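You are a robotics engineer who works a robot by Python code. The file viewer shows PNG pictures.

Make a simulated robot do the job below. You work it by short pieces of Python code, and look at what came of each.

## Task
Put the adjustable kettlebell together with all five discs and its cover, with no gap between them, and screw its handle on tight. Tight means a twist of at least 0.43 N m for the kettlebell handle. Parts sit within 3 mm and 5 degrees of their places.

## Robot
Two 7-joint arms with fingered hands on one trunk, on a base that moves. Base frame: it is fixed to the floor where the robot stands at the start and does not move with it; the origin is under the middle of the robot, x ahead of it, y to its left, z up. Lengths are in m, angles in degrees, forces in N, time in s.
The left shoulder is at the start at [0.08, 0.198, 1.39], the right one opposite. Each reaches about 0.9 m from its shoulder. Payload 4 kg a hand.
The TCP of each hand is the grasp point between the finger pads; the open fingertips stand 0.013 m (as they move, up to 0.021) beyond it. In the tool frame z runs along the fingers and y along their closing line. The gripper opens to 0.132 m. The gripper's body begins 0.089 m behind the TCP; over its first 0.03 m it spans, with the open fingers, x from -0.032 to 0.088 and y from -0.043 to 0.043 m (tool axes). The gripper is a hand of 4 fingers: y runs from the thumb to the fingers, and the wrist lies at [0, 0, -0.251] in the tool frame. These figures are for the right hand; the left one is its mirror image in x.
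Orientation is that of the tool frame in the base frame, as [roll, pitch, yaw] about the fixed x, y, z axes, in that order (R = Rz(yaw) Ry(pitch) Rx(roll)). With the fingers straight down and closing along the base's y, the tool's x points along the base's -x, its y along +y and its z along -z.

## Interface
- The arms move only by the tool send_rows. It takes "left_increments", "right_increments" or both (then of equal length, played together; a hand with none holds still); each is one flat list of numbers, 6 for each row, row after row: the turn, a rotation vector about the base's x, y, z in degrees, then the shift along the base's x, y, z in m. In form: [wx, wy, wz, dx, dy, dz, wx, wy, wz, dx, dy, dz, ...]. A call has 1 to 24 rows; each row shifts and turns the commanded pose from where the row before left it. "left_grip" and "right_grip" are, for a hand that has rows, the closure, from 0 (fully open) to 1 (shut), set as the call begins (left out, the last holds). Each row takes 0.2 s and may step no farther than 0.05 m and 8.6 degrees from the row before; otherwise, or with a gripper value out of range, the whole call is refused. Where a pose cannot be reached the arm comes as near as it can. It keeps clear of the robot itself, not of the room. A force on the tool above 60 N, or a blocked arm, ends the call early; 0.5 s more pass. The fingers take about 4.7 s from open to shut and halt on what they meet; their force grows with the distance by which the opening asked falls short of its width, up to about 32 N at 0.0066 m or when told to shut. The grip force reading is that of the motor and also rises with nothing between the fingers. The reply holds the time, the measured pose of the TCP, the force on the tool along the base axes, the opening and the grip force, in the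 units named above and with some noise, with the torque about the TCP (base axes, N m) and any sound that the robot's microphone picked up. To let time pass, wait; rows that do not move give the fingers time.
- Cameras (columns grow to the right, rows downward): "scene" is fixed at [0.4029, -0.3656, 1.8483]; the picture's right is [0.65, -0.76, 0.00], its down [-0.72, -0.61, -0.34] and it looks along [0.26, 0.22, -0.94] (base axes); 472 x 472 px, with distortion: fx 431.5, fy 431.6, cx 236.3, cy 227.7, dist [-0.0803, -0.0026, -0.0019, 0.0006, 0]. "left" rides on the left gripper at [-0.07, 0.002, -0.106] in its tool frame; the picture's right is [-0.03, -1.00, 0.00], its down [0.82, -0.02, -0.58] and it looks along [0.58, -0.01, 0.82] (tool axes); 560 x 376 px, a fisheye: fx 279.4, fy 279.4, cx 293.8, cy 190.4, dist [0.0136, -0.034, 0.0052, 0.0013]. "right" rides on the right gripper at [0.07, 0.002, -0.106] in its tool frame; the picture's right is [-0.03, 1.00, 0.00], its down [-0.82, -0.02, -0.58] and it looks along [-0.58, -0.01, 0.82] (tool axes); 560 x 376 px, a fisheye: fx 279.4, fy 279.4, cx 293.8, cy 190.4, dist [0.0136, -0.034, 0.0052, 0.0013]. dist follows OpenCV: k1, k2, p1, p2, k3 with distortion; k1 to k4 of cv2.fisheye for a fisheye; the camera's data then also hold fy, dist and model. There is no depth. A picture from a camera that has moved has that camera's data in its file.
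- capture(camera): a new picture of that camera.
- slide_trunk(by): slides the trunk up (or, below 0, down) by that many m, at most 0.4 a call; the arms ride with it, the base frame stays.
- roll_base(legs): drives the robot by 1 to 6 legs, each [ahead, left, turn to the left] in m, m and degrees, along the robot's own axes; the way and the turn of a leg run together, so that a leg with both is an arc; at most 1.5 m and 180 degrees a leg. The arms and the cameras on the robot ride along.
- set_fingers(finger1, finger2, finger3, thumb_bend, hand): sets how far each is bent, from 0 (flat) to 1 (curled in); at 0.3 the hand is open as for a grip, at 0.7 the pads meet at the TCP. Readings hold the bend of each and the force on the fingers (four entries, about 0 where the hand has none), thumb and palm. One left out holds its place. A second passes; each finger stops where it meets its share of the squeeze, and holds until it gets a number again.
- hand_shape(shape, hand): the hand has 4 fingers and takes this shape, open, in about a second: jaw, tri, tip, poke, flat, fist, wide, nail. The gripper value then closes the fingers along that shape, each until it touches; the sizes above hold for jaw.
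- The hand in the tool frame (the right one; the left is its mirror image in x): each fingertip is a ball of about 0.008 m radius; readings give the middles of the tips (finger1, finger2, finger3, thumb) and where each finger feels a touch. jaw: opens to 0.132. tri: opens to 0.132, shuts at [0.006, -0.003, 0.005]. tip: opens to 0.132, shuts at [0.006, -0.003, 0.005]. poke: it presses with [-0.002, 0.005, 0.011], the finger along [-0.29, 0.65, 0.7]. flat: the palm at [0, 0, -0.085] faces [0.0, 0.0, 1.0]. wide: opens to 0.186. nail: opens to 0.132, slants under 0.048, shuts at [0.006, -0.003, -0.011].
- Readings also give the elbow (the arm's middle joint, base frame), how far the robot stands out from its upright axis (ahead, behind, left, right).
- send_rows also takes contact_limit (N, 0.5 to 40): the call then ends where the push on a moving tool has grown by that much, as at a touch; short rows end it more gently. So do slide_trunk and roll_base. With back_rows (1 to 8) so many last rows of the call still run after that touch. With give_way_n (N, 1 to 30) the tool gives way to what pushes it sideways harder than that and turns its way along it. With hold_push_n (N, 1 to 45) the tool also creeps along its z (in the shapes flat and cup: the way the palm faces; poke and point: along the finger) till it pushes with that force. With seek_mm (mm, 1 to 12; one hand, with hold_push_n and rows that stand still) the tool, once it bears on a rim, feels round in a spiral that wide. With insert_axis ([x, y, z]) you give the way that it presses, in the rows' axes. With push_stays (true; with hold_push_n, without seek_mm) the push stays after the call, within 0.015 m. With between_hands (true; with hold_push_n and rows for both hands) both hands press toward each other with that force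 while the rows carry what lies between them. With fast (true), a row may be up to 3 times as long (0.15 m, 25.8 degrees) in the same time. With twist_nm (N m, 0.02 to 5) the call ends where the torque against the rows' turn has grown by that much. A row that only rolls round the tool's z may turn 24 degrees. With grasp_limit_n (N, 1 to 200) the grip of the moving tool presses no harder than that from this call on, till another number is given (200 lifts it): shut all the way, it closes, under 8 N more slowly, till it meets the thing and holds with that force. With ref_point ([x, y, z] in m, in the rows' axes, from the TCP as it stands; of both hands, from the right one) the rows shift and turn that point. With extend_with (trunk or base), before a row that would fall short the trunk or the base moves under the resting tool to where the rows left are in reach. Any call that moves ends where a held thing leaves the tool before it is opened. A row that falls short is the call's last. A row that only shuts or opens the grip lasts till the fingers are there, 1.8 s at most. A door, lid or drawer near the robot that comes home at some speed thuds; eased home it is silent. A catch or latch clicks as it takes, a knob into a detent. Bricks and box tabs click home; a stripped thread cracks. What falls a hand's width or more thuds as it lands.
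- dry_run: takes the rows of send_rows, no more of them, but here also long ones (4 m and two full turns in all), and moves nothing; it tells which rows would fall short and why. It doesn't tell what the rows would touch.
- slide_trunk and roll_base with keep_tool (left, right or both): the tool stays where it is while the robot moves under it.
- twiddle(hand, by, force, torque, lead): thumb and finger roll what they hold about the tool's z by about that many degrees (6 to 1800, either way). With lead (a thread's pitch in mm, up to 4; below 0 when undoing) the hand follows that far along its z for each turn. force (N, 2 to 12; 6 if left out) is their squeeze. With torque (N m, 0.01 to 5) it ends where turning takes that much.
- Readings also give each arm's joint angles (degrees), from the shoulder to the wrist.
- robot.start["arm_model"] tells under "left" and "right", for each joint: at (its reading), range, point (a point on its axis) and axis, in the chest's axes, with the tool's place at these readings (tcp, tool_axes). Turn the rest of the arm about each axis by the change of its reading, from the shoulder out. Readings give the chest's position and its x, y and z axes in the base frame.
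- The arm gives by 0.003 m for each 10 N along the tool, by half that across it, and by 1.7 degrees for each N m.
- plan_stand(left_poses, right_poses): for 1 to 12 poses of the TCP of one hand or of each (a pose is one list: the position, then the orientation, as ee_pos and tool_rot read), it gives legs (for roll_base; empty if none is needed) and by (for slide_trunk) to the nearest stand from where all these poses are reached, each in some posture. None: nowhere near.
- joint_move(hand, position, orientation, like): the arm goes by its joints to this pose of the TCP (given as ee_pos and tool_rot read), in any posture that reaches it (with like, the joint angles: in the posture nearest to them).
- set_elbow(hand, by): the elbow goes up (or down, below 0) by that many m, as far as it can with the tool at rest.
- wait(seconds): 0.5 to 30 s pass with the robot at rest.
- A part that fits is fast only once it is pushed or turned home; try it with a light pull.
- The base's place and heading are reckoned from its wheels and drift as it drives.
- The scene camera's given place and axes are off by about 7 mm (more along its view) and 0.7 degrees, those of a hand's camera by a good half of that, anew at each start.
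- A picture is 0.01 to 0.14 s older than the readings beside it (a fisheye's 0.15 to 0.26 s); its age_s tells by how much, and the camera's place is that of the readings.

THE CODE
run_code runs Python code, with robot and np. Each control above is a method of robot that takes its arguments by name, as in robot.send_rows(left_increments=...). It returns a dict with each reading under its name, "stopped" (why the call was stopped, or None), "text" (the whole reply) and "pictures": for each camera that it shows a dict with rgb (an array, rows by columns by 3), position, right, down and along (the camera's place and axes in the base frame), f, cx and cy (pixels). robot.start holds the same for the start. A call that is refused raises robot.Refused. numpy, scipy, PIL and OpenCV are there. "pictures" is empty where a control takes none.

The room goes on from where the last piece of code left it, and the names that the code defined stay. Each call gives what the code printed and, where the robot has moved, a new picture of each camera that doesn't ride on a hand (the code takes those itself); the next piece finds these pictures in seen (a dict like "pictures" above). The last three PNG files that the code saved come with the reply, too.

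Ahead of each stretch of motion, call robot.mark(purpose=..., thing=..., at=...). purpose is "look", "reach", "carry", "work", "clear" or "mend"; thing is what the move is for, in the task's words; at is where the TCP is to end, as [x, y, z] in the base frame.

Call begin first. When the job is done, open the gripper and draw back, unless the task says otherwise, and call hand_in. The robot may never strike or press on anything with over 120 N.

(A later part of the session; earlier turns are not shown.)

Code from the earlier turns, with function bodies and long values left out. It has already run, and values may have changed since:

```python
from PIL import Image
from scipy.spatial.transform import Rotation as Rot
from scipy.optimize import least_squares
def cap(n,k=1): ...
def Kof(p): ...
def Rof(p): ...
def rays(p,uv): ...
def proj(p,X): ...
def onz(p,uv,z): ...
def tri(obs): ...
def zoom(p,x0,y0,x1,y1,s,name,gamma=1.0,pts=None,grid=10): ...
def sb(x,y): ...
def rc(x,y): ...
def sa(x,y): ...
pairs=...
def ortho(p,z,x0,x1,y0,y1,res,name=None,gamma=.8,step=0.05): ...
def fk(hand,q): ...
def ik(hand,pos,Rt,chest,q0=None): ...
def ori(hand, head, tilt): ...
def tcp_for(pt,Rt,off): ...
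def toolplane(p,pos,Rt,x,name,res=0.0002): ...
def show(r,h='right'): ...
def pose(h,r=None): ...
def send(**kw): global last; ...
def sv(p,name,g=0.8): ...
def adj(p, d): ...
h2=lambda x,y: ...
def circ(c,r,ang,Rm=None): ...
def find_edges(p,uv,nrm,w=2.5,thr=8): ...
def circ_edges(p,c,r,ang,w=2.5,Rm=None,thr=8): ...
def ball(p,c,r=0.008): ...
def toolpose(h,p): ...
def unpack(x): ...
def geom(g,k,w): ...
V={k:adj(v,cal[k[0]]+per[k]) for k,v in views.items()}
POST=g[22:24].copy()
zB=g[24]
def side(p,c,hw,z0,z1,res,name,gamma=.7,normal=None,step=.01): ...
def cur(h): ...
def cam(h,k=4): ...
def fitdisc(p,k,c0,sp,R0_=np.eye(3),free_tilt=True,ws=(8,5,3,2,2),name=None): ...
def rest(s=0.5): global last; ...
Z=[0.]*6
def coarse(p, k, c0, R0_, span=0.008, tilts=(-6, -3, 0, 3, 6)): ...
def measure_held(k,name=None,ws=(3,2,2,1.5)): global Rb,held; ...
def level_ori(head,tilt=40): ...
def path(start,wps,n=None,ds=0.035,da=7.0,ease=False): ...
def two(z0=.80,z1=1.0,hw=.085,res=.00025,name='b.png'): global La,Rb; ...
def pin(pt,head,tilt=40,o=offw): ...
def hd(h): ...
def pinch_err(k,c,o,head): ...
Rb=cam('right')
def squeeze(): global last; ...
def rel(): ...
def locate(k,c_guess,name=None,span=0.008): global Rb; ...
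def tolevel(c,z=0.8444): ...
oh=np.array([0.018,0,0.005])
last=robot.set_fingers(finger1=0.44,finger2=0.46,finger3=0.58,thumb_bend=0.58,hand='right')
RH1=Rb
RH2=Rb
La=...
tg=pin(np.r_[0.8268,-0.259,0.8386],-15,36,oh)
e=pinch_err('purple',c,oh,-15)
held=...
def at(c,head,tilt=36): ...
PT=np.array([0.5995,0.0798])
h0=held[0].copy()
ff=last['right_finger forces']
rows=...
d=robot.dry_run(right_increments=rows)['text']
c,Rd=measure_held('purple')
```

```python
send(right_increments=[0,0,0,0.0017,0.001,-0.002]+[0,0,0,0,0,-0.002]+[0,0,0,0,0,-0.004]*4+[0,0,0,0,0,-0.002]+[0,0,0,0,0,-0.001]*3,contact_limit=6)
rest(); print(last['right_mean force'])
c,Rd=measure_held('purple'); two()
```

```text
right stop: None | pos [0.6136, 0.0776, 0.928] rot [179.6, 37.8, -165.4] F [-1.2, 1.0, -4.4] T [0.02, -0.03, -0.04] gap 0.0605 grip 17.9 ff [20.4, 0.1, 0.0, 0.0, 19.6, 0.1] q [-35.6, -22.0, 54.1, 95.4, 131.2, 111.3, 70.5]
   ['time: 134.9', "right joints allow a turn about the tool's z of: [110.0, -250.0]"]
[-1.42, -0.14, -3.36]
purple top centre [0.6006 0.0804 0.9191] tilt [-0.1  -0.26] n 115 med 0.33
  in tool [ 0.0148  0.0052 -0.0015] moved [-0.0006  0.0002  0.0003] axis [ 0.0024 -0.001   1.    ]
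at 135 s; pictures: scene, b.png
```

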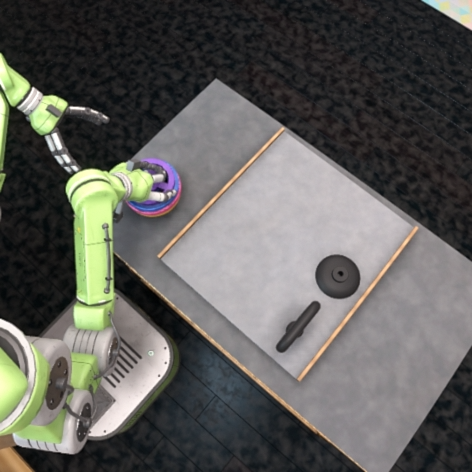

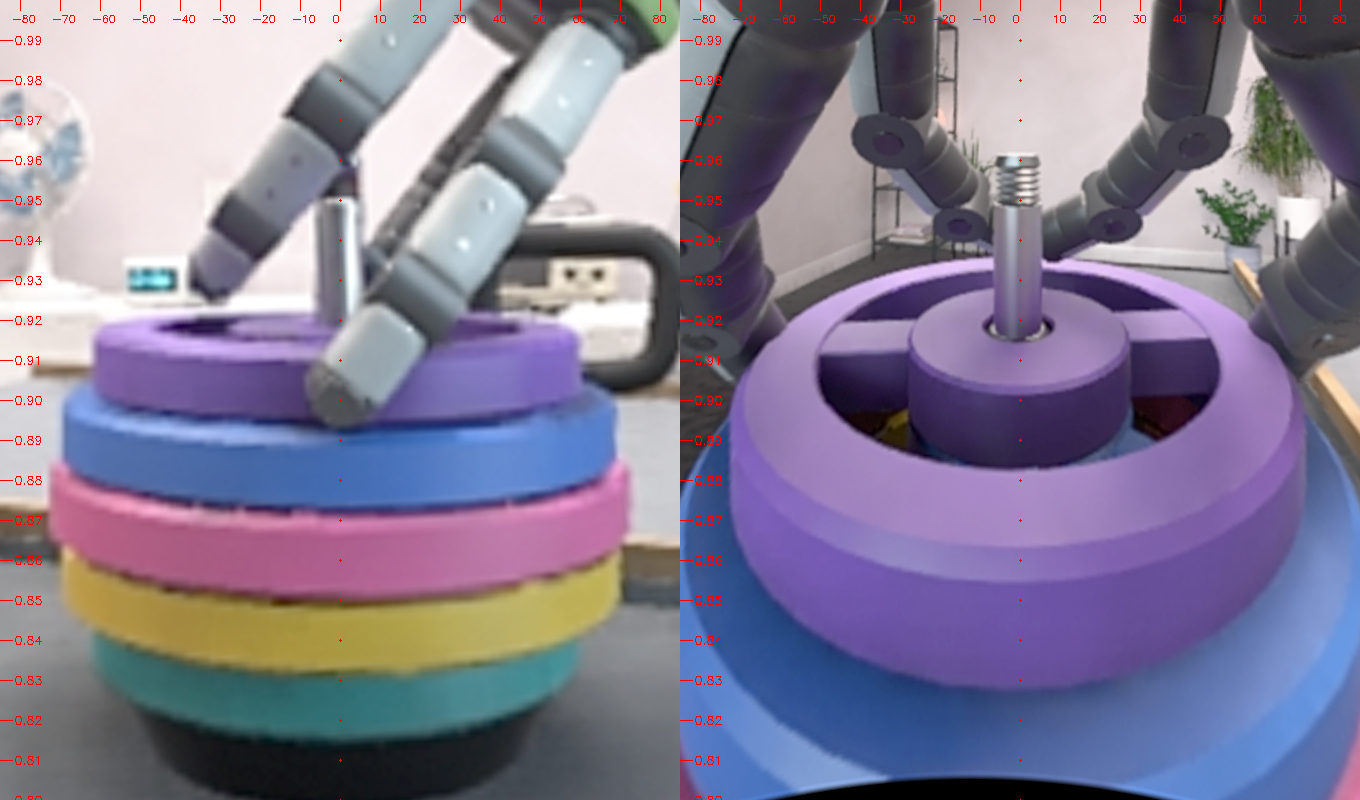

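```python
CV,res=tri([(V['S0'],pairs['cover'][0]),(V['R1'],h2(354,551)),(V['R2'],h2(268,195)),(RH1,h2(146,477)),(RH2,h2(98,547)),(V['R0'],pairs['cover'][1])]); print(CV,res)
a=np.vstack([np.hstack([side(p,CV,.07,.80,.88,.0002,None,.6) for p in ps]) for ps in((V['L2'],V['R2']),(V['R0'],RH2))]); Image.fromarray(a).save('a.png')
H0=np.array([0.577,-0.398])
a=np.vstack([np.hstack([side(p,H0,.09,.80,.97,.0004,None,.6,normal=[0,-1,0]) for p in (V['L2'],V['L3'],V['R2'])]),np.hstack([side(p,H0,.09,.80,.97,.0004,None,.6,normal=[0,-1,0]) for p in (V['R3'],RH1,RH2)])]); Image.fromarray(a).save('b.png')
ims=[]
for p,z in((V['S0'],.93),(V['S0'],.855),(RH1,.8284),(RH2,.8284)):
    ortho(p,z,.49,.67,-.44,-.35,.0003,'c.png',.6,step=.02); ims.append(np.array(Image.open('c.png')))
Image.fromarray(np.hstack(ims)).save('c.png')
```

```text
[ 0.7376 -0.3986  0.8578] [0.0008, 0.0018, 0.0001, 0.0004, 0.0027, 0.0003]
at 135 s; pictures: a.png, b.png, c.png
```

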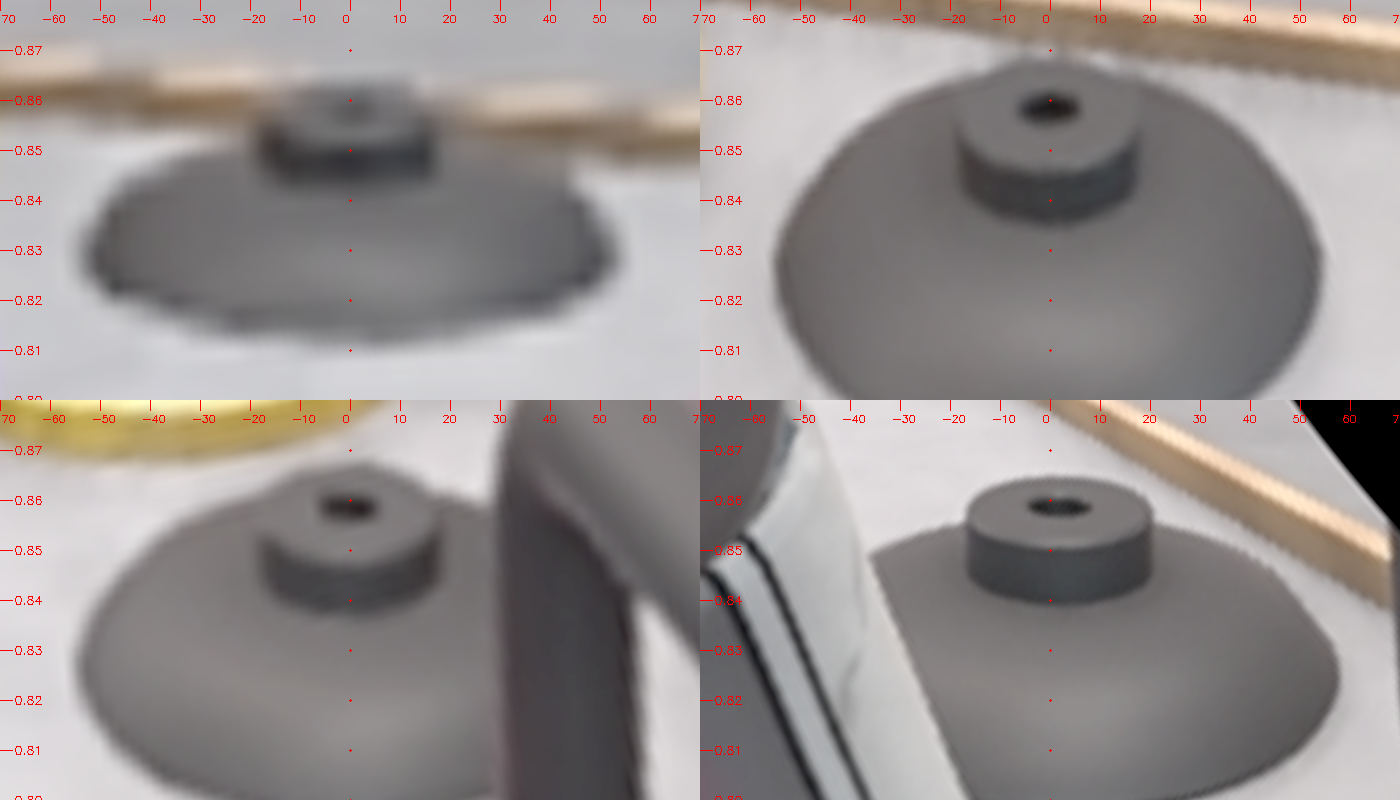

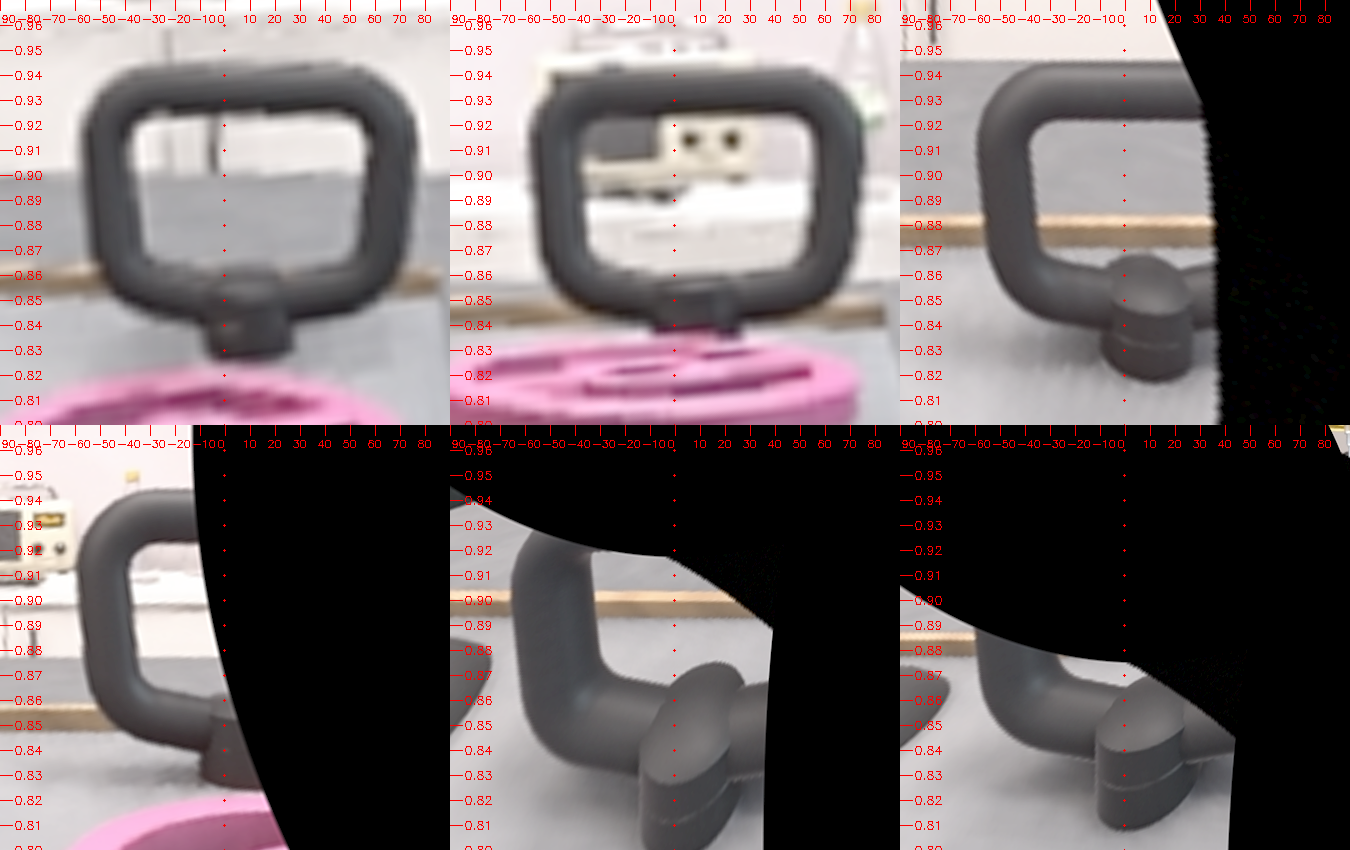

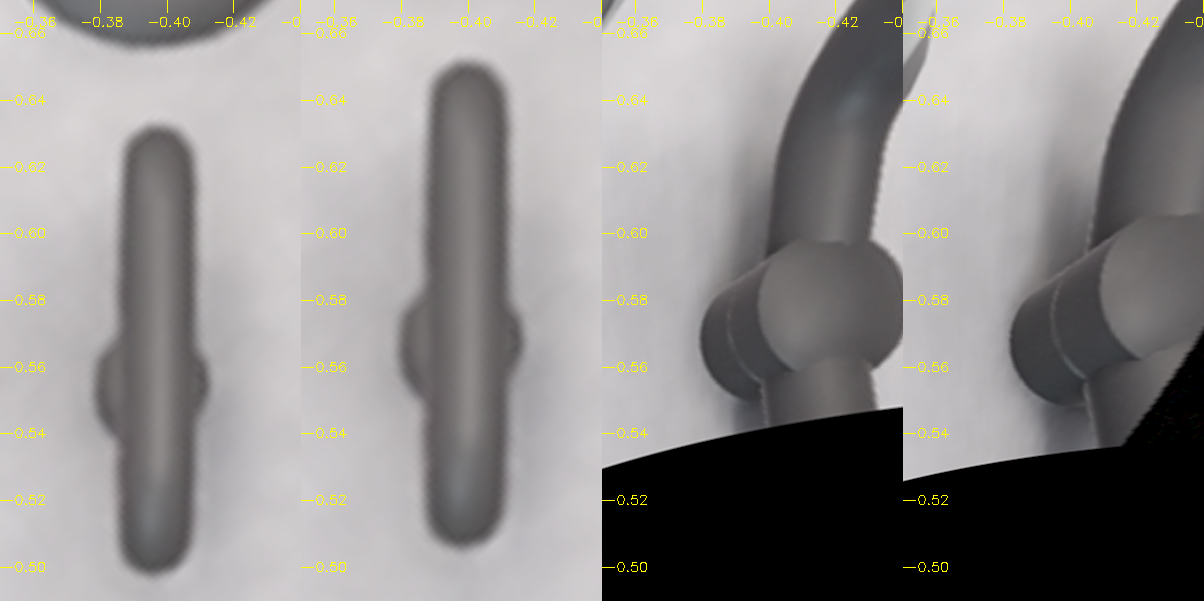

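```python
robot.mark(purpose='clear',thing='purple disc',at=[0.613,0.078,1.018])
last=robot.set_fingers(finger1=0.24,thumb_bend=0.29,finger2=0.55,finger3=0.55,hand='right'); show(last); rel()
if max(last['right_finger forces'])<1.5:
    last=robot.slide_trunk(by=0.09,keep_tool='left'); show(last); show(last,'left'); print(last['chest position'])
    p0=cur('right')
    rows=path(p0,[((0.68,-0.12,1.0),ori('right',0,22)),((0.732,-0.36,0.94),ori('right',-18,3)),((CV[0],CV[1],0.892),ori('right',-20,0))],ds=.038,ease=True)+Z*2
    d=robot.dry_run(right_increments=rows)['text']; print(len(rows)/6,d)
    print(robot.dry_run(right_increments=rows+[0,0,0,0,0,-.033])['text'])
    two(z1=1.02)
```

```text
right stop: None | pos [0.6141, 0.0788, 0.9261] rot [-180.0, 37.8, -165.3] F [0.0, -0.1, 0.6] T [-0.03, -0.04, 0.01] gap 0.1454 grip 0.1 ff [0.0, 0.0, 0.0, 0.0, 0.0, 0.1] q [-35.8, -21.8, 53.9, 95.1, 130.9, 111.2, 70.7]
tips (fwd,left,up) [[-0.0005, 0.0741, -0.0042], [0.0295, 0.0195, 0.0145], [0.031, -0.0296, 0.0147], [-0.0004, -0.0869, -0.0044]]
touch (fwd,left,up) []
right stop: None | pos [0.6154, 0.0778, 1.0022] rot [-180.0, 37.8, -165.3] F [0.5, 0.1, -0.7] T [0.0, 0.01, 0.01] gap 0.144 grip 0.0 ff [0.0, 0.0, 0.0, 0.1, 0.1, 0.0] q [-35.7, -25.6, 63.3, 89.8, 130.8, 111.6, 70.3]
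left stop: None | pos [0.5722, 0.2738, 0.9104] rot [179.8, -39.4, -70.0] F [0.1, -0.7, 0.0] T [0.02, 0.01, 0.03] gap 0.1319 grip 0.1 ff [0.1, 0.0, 0.0, 0.0, 0.0, 0.1] q [29.5, -21.1, 56.0, 75.8, 163.7, 146.3, -52.4]
[0.1239, 0.0478, 1.3058]
18.0 every row is in reach
right fingertips at the last pose, as now bent (base frame): [[0.748, -0.317, 0.889], [0.766, -0.375, 0.886], [0.743, -0.436, 0.886], [0.694, -0.466, 0.888]]
every row is in reach
right fingertips at the last pose, as now bent (base frame): [[0.748, -0.317, 0.856], [0.766, -0.375, 0.853], [0.743, -0.436, 0.853], [0.694, -0.466, 0.855]]
at 140 s; pictures: scene, b.png
```

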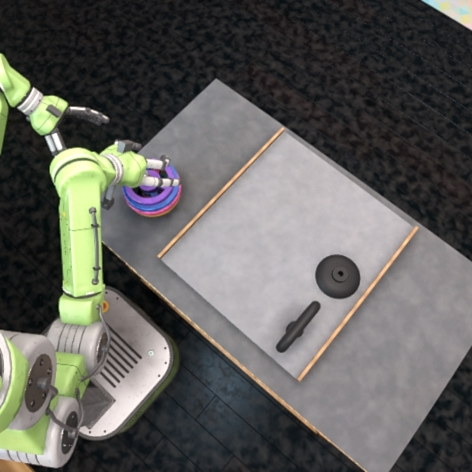

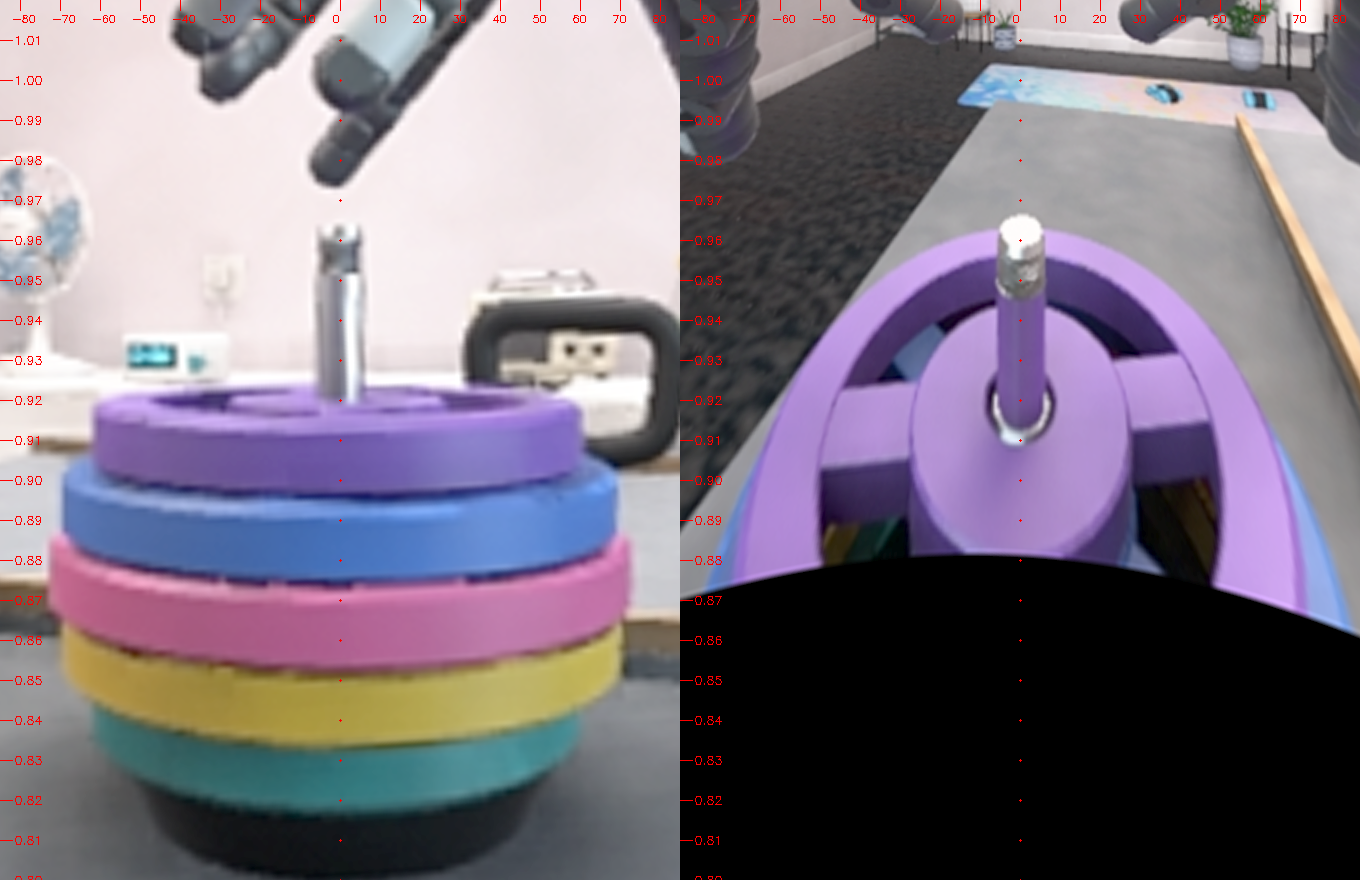

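```python
RP=Rb
rows=path(p0,[((0.68,-0.12,1.0),ori('right',-3,22)),((0.732,-0.36,0.94),ori('right',-27,3)),((CV[0],CV[1],0.888),ori('right',-30,0))],ds=.038,ease=True)+Z*3
robot.mark(purpose='reach',thing='cover',at=[CV[0],CV[1],0.86])
send(right_increments=rows,right_grip=1-0.040/0.186); print(last['right_fingertips'],last['chest position'])
Rb=cam('right',6)
def fitcircles(p,c0,circles,ws=(5,3,2,2),free_tilt=False,name=None,R0_=np.eye(3),thr=5,fixz=False):
    x=np.r_[c0,0,0.]; Rm=lambda x:Rot.from_rotvec([x[3],x[4],0]).as_matrix()@R0_
    for w in ws:
        E=[(r_,dz)+circ_edges(p,x[:3]+Rm(x)[:,2]*dz,r_,ang,w,Rm(x),thr) for r_,dz,ang in circles]
        dd=lambda x:[((proj(p,circ(x[:3]+Rm(x)[:,2]*dz,r_,a_,Rm(x)))-e)*n).sum(1) for r_,dz,a_,e,n in E if len(a_)]
        def f(x):
            d=np.concatenate(dd(x)); return np.r_[np.sign(d)*np.sqrt(np.log1p((d/(w/4))**2)),x[3:]*(10 if free_tilt else 1e4),(x[2]-c0[2])*(1e5 if fixz else 0)]
        x=least_squares(f,x,x_scale=[.001]*3+[.02]*2).x
    print('centre',x[:3],'axis',Rm(x)[:,2],[(len(d),np.median(d).round(2),np.median(abs(d)).round(2)) for d in dd(x)])
    if name: zoom(p,100,0,480,300,3,name,.6,np.vstack([proj(p,circ(x[:3]+Rm(x)[:,2]*dz,r_,np.arange(0,360,8.),Rm(x))) for r_,dz,_ in circles]),0)
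    return x[:3],Rm(x)
A=np.arange(0,360,5.)
cvc=[(.0065,0,A),(.018,0,A),(.054,-.030,A)]
c,Rd=fitcircles(Rb,np.r_[CV[:2],.8584],cvc,name='a.png')
```

```text
right stop: None | pos [0.7376, -0.3986, 0.8873] rot [-180.0, 0.4, 149.8] F [0.0, 0.4, -0.5] T [-0.02, -0.03, 0.01] gap 0.0396 grip 0.1 ff [0.1, 0.0, 0.1, 0.0, 0.0, 0.0] q [25.1, 41.1, 26.3, 27.6, 141.3, 116.2, 56.4]
   ['time: 144.1', "right joints allow a turn about the tool's z of: [120.0, -230.0]"]
[[0.0172, 0.0285, 0.0042], [-0.0178, 0.0279, 0.0056], [-0.0182, -0.0279, 0.0051], [0.0183, -0.0277, 0.0051]] [0.1257, 0.0465, 1.3067]
centre [ 0.7372 -0.3984  0.8603] axis [-0.  0.  1.] [(54, np.float64(-0.07), np.float64(0.3)), (35, np.float64(-0.07), np.float64(0.27)), (49, np.float64(0.36), np.float64(0.52))]
at 144 s; pictures: scene, a.png
```

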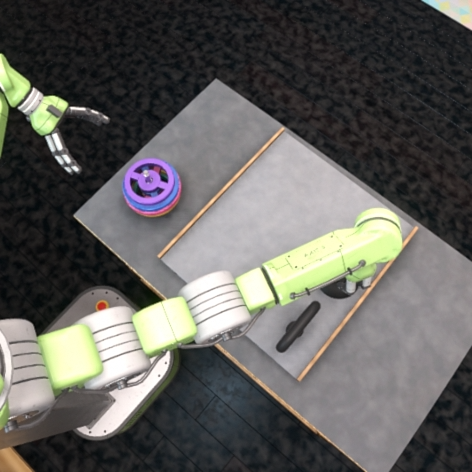

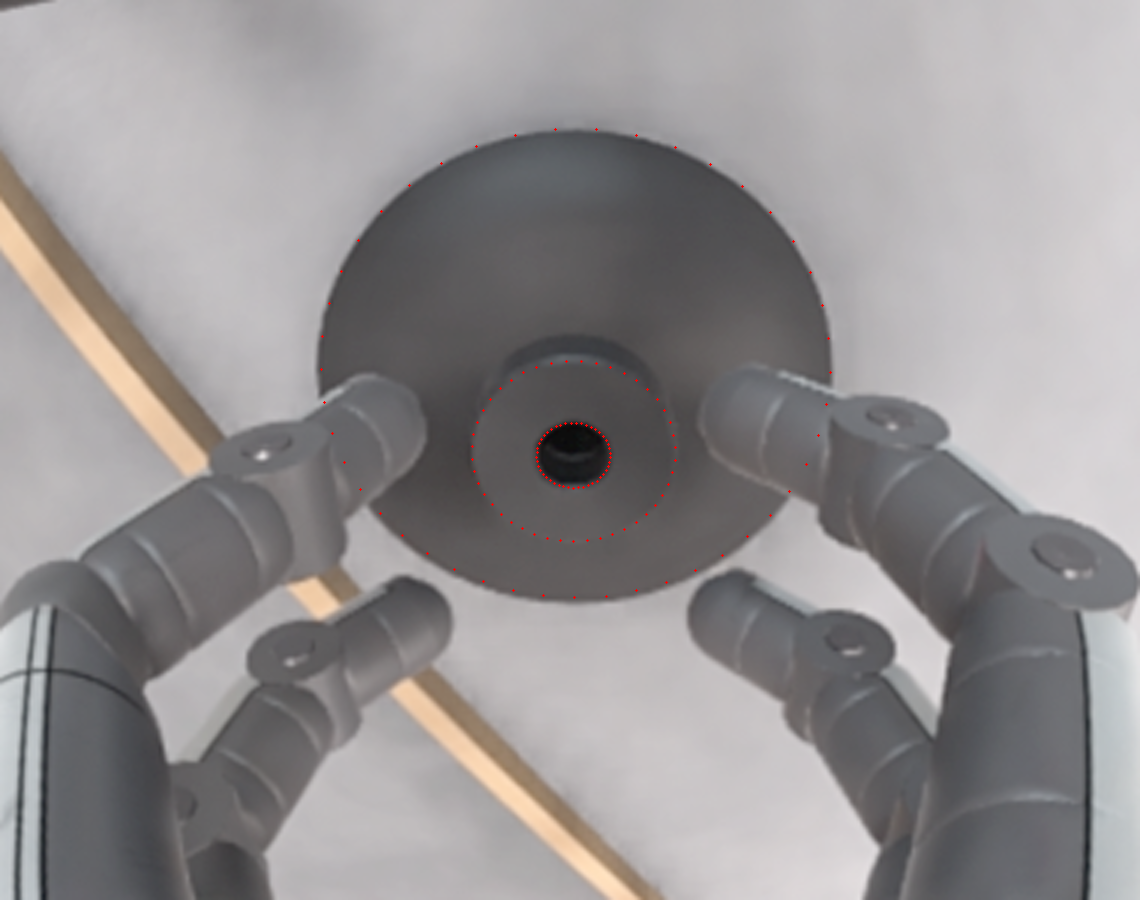

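```python
tg=(np.array([0.7374,-0.3985,0.8602]),ori('right',-30,0))
send(right_increments=path(cur('right'),[(tg[0]+[0,0,.014],tg[1]),tg],ds=0.005)+Z*3,contact_limit=5)
print(cur('right')[0]-tg[0])
Rb=cam('right',6); c,Rd=fitcircles(Rb,c,cvc,name='a.png'); pos,Rt_=cur('right'); held=(Rt_.T@(c-pos),Rt_.T); print(held[0]); rel()
if np.linalg.norm(held[0][:2])<0.0025:
    send(right_increments=Z*2,right_grip=1.0,grasp_limit_n=12)
    Rb=cam('right',6); c,Rd=fitcircles(Rb,c,cvc,name='b.png',free_tilt=True); pos,Rt_=cur('right'); held=(Rt_.T@(c-pos),Rt_.T@Rd); print(held[0]); rel()
```

```text
right stop: None | pos [0.7366, -0.3962, 0.8613] rot [179.8, -0.3, 149.9] F [-0.5, -0.7, -0.3] T [-0.01, 0.03, 0.02] gap 0.0396 grip 0.0 ff [0.0, 0.1, 0.2, 0.0, 0.1, 0.1] q [25.0, 42.6, 21.5, 27.2, 143.9, 111.6, 58.9]
   ['time: 146.1', "right joints allow a turn about the tool's z of: [110.0, -230.0]"]
[-0.0012  0.0025  0.0004]
centre [ 0.7355 -0.3982  0.8593] axis [-0.  0.  1.] [(48, np.float64(-0.07), np.float64(0.17)), (55, np.float64(0.58), np.float64(0.76)), (41, np.float64(-0.11), np.float64(0.59))]
[-0.0005 -0.0023  0.0013]
tips (fwd,left,up) [[-0.0177, 0.0308, -0.0027], [0.0173, 0.0302, -0.0043], [0.0177, -0.0256, -0.004], [-0.0188, -0.0254, -0.0038]]
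touch (fwd,left,up) []
right stop: None | pos [0.7366, -0.3964, 0.8611] rot [179.9, -0.3, 149.9] F [0.8, -1.2, 0.6] T [-0.07, -0.03, -0.02] gap 0.0172 grip 12.1 ff [9.5, 10.5, 14.2, 0.0, 9.5, 0.0] q [25.0, 42.5, 21.6, 27.3, 143.8, 111.6, 59.0]
   ['time: 148.3', "right joints allow a turn about the tool's z of: [110.0, -230.0]"]
centre [ 0.7345 -0.3975  0.8611] axis [-0.0395  0.032   0.9987] [(61, np.float64(-0.38), np.float64(0.38)), (44, np.float64(-0.29), np.float64(0.75)), (50, np.float64(0.22), np.float64(0.47))]
[ 0.0009 -0.0019 -0.0006]
tips (fwd,left,up) [[-0.0174, 0.0125, -0.0045], [0.0185, 0.0159, -0.0071], [0.0181, -0.0166, -0.0072], [-0.0199, -0.0126, -0.0044]]
touch (fwd,left,up) [[-0.0145, 0.0086, -0.0048], [0.0163, 0.0134, -0.0064], [0.0144, -0.0134, -0.0082], [-0.0143, -0.0097, -0.0041]]
at 148 s; pictures: scene, a.png, b.png
```

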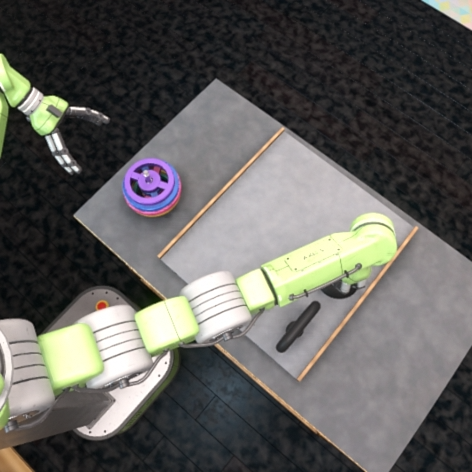

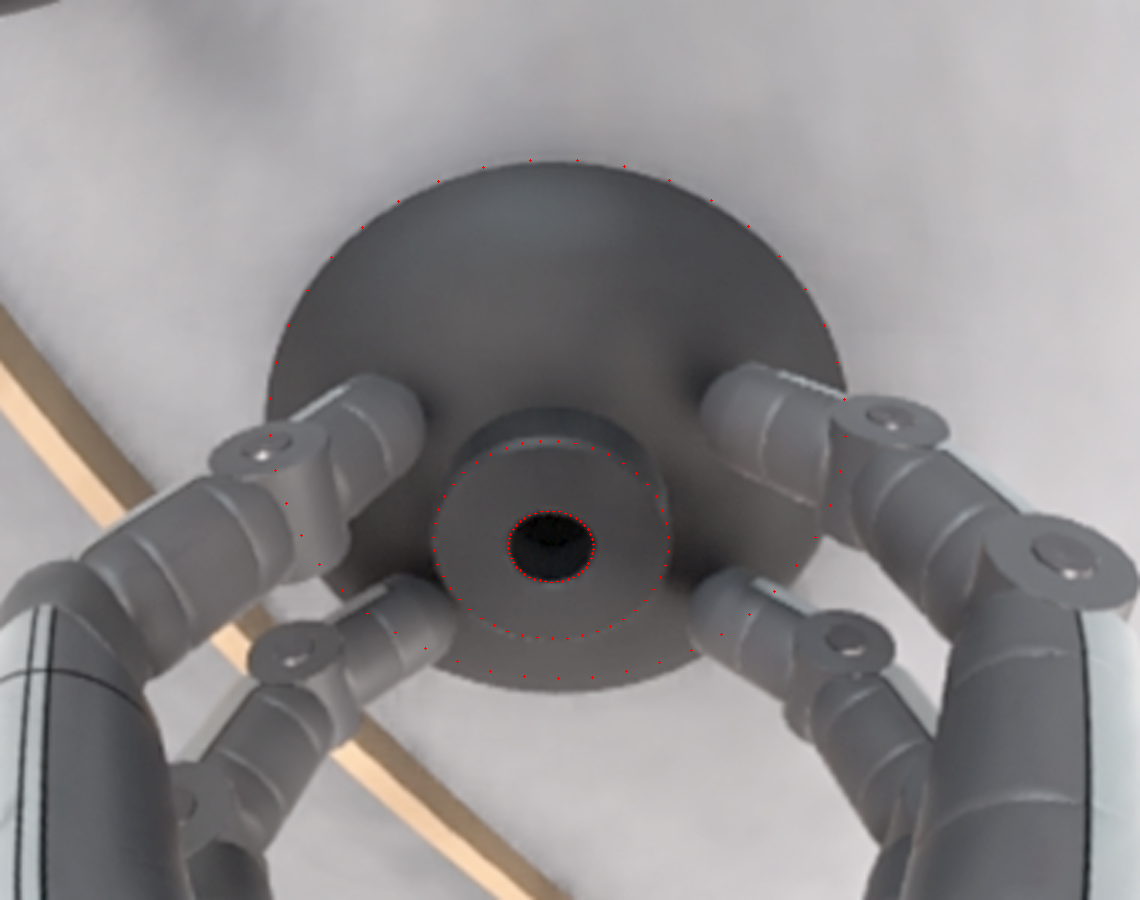

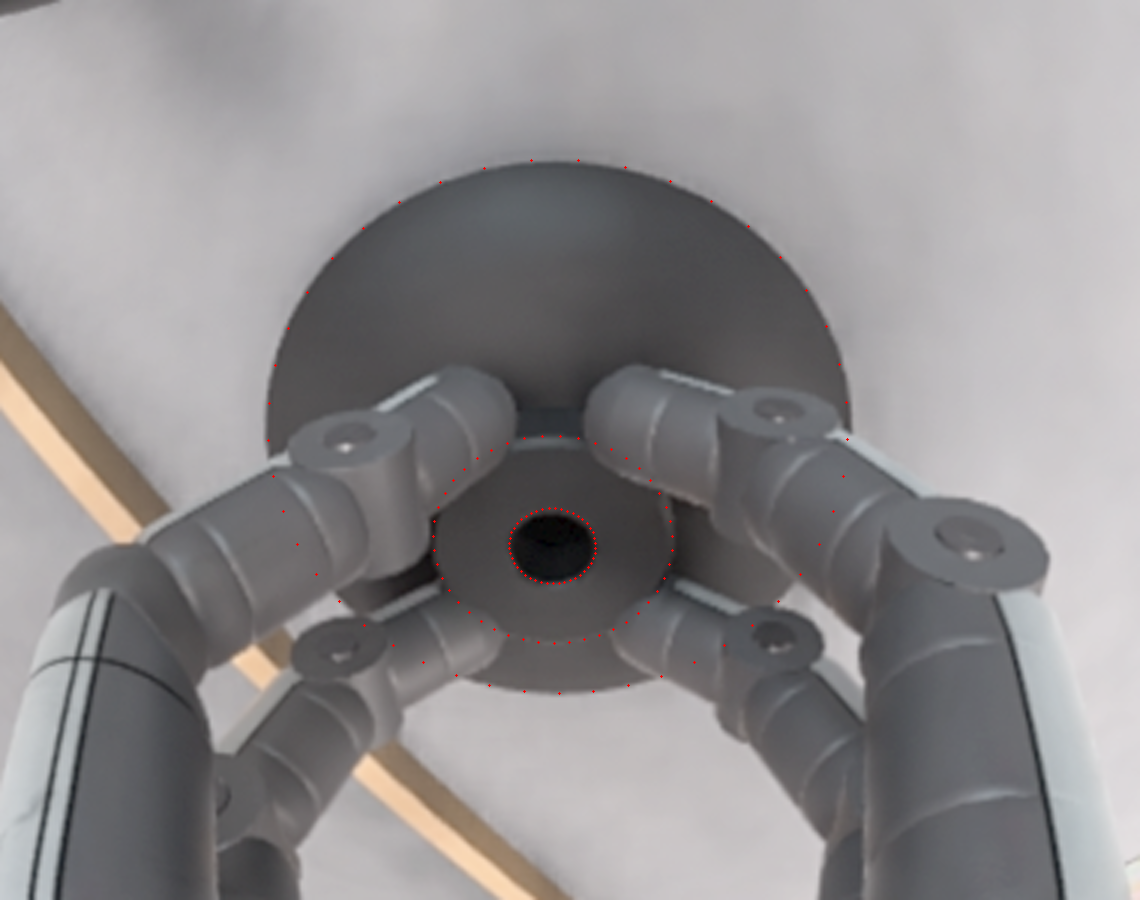

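```python
held=(np.array([-0.0008,-0.002,0.0013]),Rt_.T); Rc0=Rb
def outline(p,name=None):
    pos,Rt_=cur('right'); c_,R_=fitcircles(p,pos+Rt_@held[0],[cvc[0],cvc[2]],R0_=Rt_@held[1],free_tilt=True,name=name); o=(Rt_.T@(c_-pos),Rt_.T@R_[:,2]); print('   tool',*o); return o
o0=outline(Rb)
def at(c,head,tilt=0): R_=level_ori(head,tilt); return (tcp_for(c,R_,held[0]),R_)
PT=np.array([0.6003,0.0798])
robot.mark(purpose='carry',thing='cover',at=[PT[0],PT[1],0.951])
send(right_increments=[0,0,0,0,0,.003]+[0,0,0,0,0,.006]+[0,0,0,0,0.002,.007]+[0,0,0,0,0.003,.004]+Z*3)
Rb=cam('right',6); o1=outline(Rb,'a.png')
rows=path(cur('right'),[at((0.728,-0.34,0.92),-24),at((0.69,-0.17,0.975),-5),at((0.645,-0.02,1.003),10),at(np.r_[PT,0.999],15)],ds=.031,ease=True)+Z*3
d=robot.dry_run(right_increments=rows)['text']; print(len(rows)/6,d)
if d.startswith('every') and np.linalg.norm(o1[0]-o0[0])<0.0015 and not last['stopped']:
    send(right_increments=rows); print(last['chest position'])
    Rb=cam('right',6); o1=outline(Rb,'a.png'); two(z1=1.02)
```

```text
centre [ 0.7345 -0.3975  0.8611] axis [-0.0403  0.0339  0.9986] [(60, np.float64(-0.37), np.float64(0.37)), (50, np.float64(0.13), np.float64(0.47))]
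   tool [ 0.0009 -0.0019 -0.0007] [ 0.057   0.0112 -0.9983]
right stop: None | pos [0.7376, -0.3928, 0.8795] rot [179.8, -0.4, 149.8] F [0.1, 0.0, -10.1] T [0.02, 0.01, -0.02] gap 0.0169 grip 12.1 ff [8.5, 9.0, 12.9, 0.0, 9.9, 0.0] q [24.6, 40.3, 26.0, 28.2, 141.4, 116.5, 56.8]
   ['time: 150.3', "right joints allow a turn about the tool's z of: [120.0, -230.0]"]
centre [ 0.7362 -0.3934  0.8795] axis [-0.0322  0.0213  0.9993] [(46, np.float64(-0.16), np.float64(0.17)), (53, np.float64(0.1), np.float64(0.45))]
   tool [ 0.0008 -0.0025  0.    ] [ 0.0473  0.0068 -0.9989]
22.0 every row is in reach
right fingertips at the last pose, as now bent (base frame): [[0.577, 0.087, 0.997], [0.611, 0.1, 0.996], [0.62, 0.068, 0.996], [0.581, 0.064, 0.997]]
right stop: None | pos [0.5968, 0.0847, 1.0002] rot [179.9, 0.0, -164.7] F [-0.5, -0.2, -9.5] T [0.02, 0.06, -0.01] gap 0.0165 grip 11.3 ff [8.9, 9.4, 13.3, 0.1, 9.8, 0.0] q [-30.6, -2.0, 84.3, 33.8, 112.4, 156.8, 37.9]
   ['time: 155.6', "right joints allow a turn about the tool's z of: [140.0, -220.0]"]
[0.1265, 0.0478, 1.3063]
centre [0.5986 0.0818 1.002 ] axis [-0.0265 -0.0109  0.9996] [(46, np.float64(0.12), np.float64(0.21)), (51, np.float64(0.03), np.float64(0.31))]
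   tool [ 0.0005 -0.0026 -0.001 ] [ 0.0298 -0.0022 -0.9996]
at 156 s; pictures: scene, a.png, b.png
```

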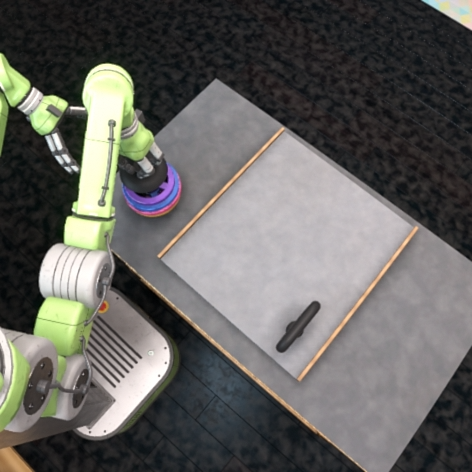

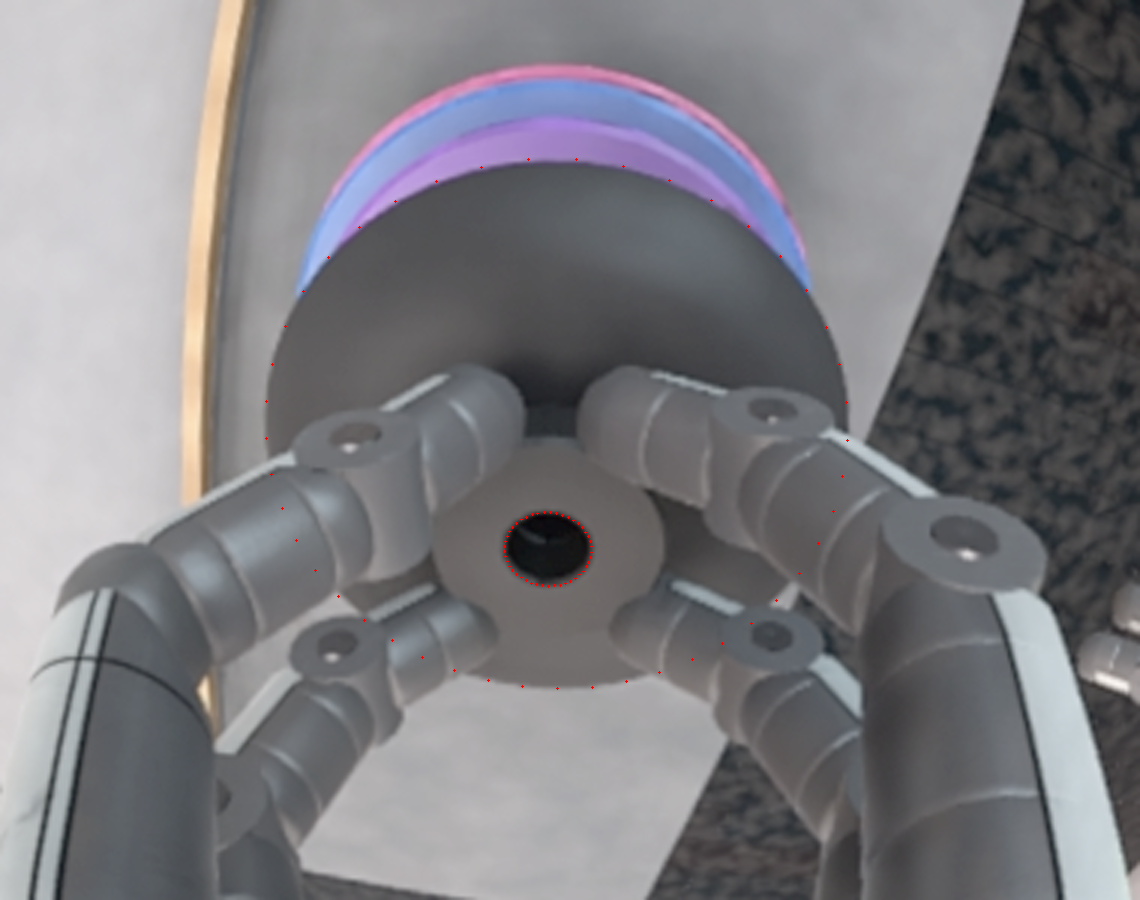

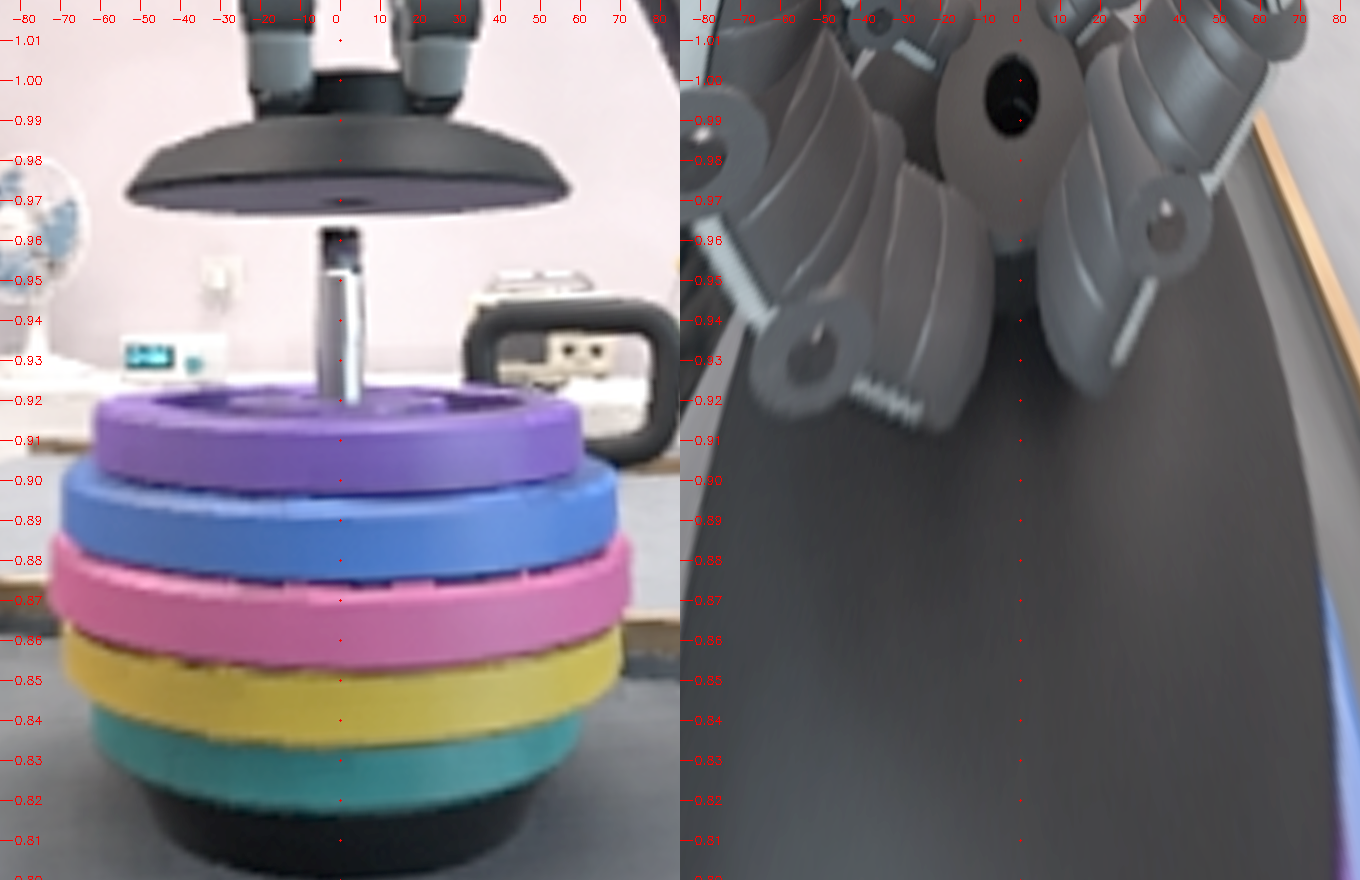

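```python
An=np.arange(115,276,3.)
cs,_=fitcircles(Rb,np.r_[POST,0.9185],[(.0705,-.034,An),(.0675,-.018,An)],fixz=True,name='a.png',ws=(4,3,2,2))
pos,Rt_=cur('right'); bot=pos+Rt_@(o1[0]-0.030*o1[1]); print('cover bottom',bot,'left offset',(bot-cs)@hd(105),'fwd',(bot-cs)@hd(15))
d=POST-La['position'][:2]; print(np.degrees(np.arctan2(d[1],d[0]))+90)
side(La,POST,.065,.94,1.01,.0001,'b.png',.5);
```

```text
centre [0.6019 0.0802 0.9185] axis [0. 0. 1.] [(52, np.float64(0.1), np.float64(0.18)), (49, np.float64(-0.29), np.float64(0.56))]
cover bottom [0.5994 0.0821 0.972 ] left offset 0.00250051046774787 fwd -0.0019304909736448245
13.177483325914324
at 156 s; pictures: a.png, b.png
```

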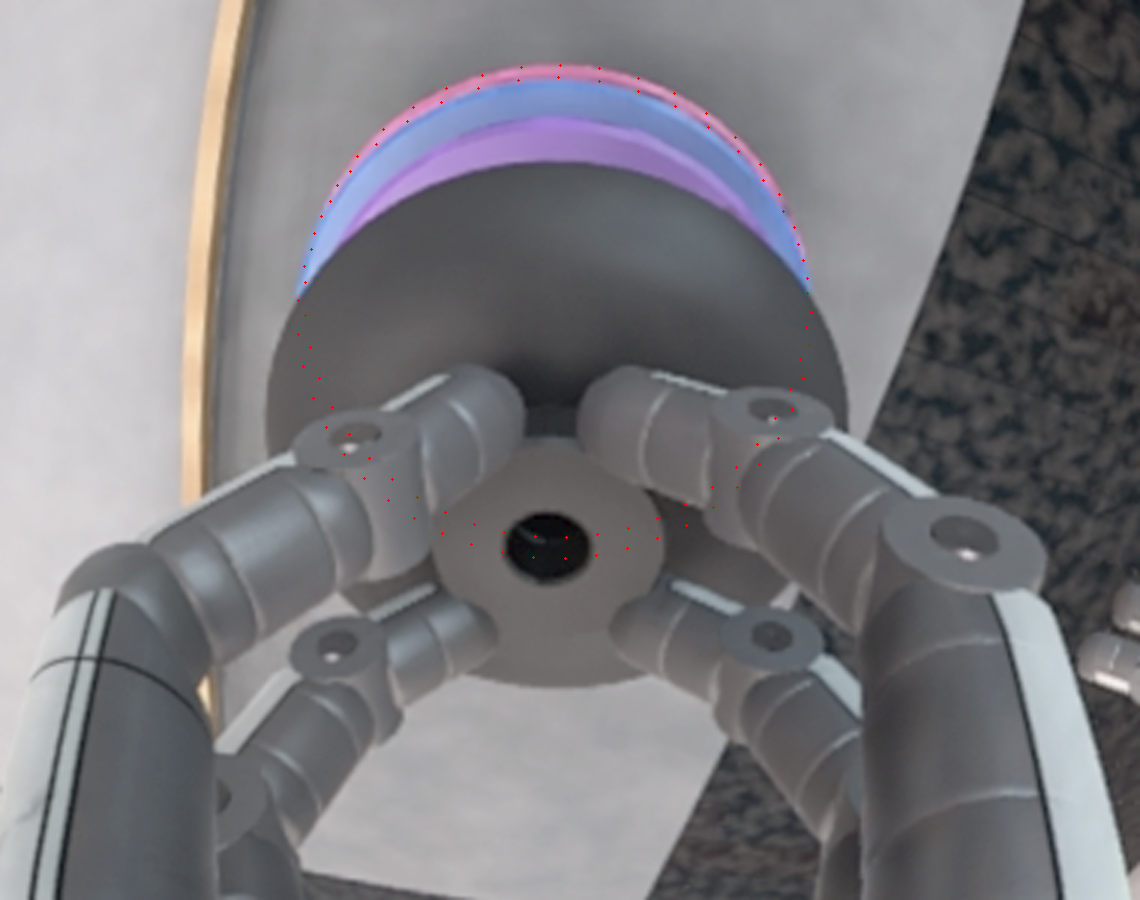

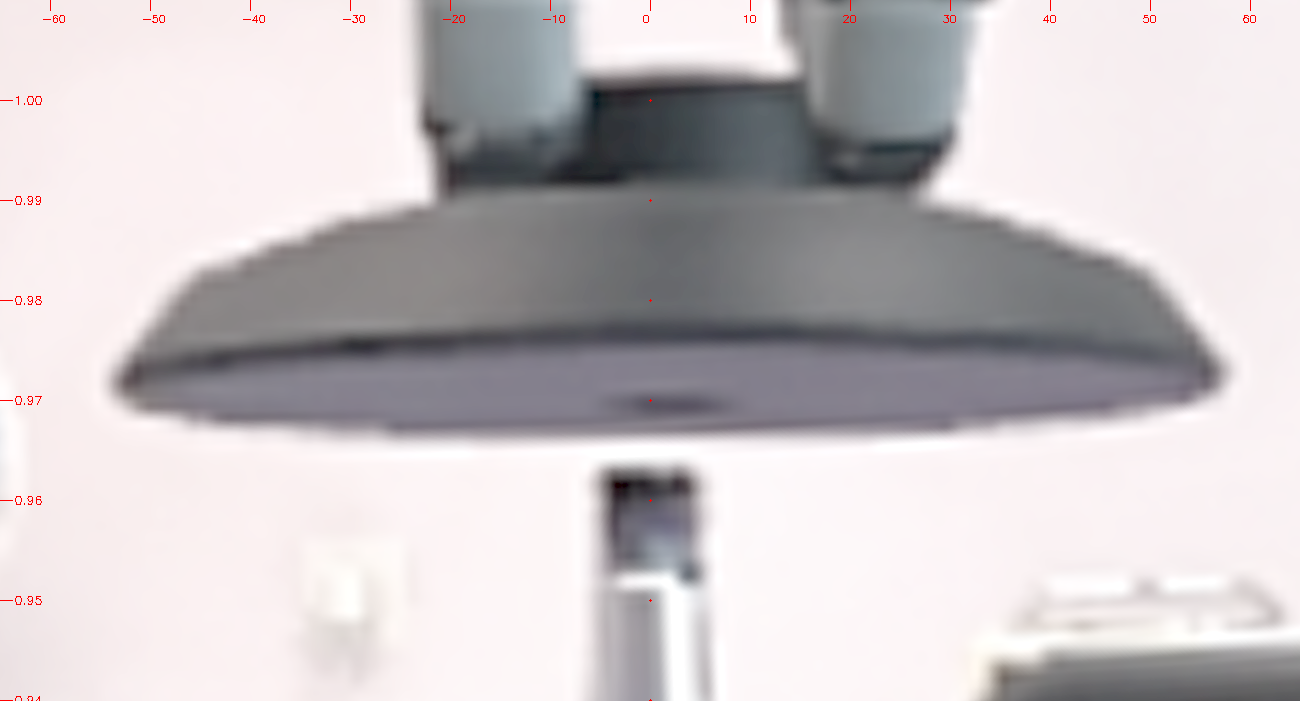

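```python
def covercheck():
    global Rb,La
    Rb=cam('right',6); La=cam('left',6); o1=outline(Rb)
    cs,_=fitcircles(Rb,np.r_[POST,0.9185],[(.0705,-.034,An),(.0675,-.018,An)],fixz=True,name='a.png',ws=(4,3,2,2))
    pos,Rt_=cur('right'); bot=pos+Rt_@(o1[0]-0.030*o1[1]); print('cover bottom',bot,'left offset',(bot-cs)@hd(105),'fwd',(bot-cs)@hd(15))
    side(La,POST,.065,.90,1.01,.00012,'b.png',.5)
send(right_increments=[0,0,0,0.0014,-0.0009,-0.003]+[0,0,0,0.0008,-0.0006,-0.0025]+Z*3)
covercheck()
```

```text
right stop: None | pos [0.5987, 0.0805, 0.995] rot [179.9, 0.0, -164.7] F [0.5, 0.4, -10.2] T [0.02, 0.03, 0.0] gap 0.0165 grip 11.8 ff [9.0, 9.3, 13.3, 0.0, 9.9, 0.0] q [-30.2, -2.3, 83.2, 35.0, 113.1, 156.0, 38.2]
   ['time: 156.6', "right joints allow a turn about the tool's z of: [140.0, -220.0]"]
centre [0.5977 0.0784 0.9972] axis [-0.0258 -0.0133  0.9996] [(53, np.float64(0.16), np.float64(0.24)), (53, np.float64(-0.03), np.float64(0.3))]
   tool [ 0.0005 -0.0027 -0.0009] [ 0.0304 -0.0048 -0.9995]
centre [0.5991 0.0804 0.9185] axis [0. 0. 1.] [(51, np.float64(0.12), np.float64(0.21)), (46, np.float64(0.27), np.float64(0.7))]
cover bottom [0.5985 0.0788 0.9672] left offset -0.0013416567982742062 fwd -0.0009869754638295299
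at 157 s; pictures: scene, a.png, b.png
```

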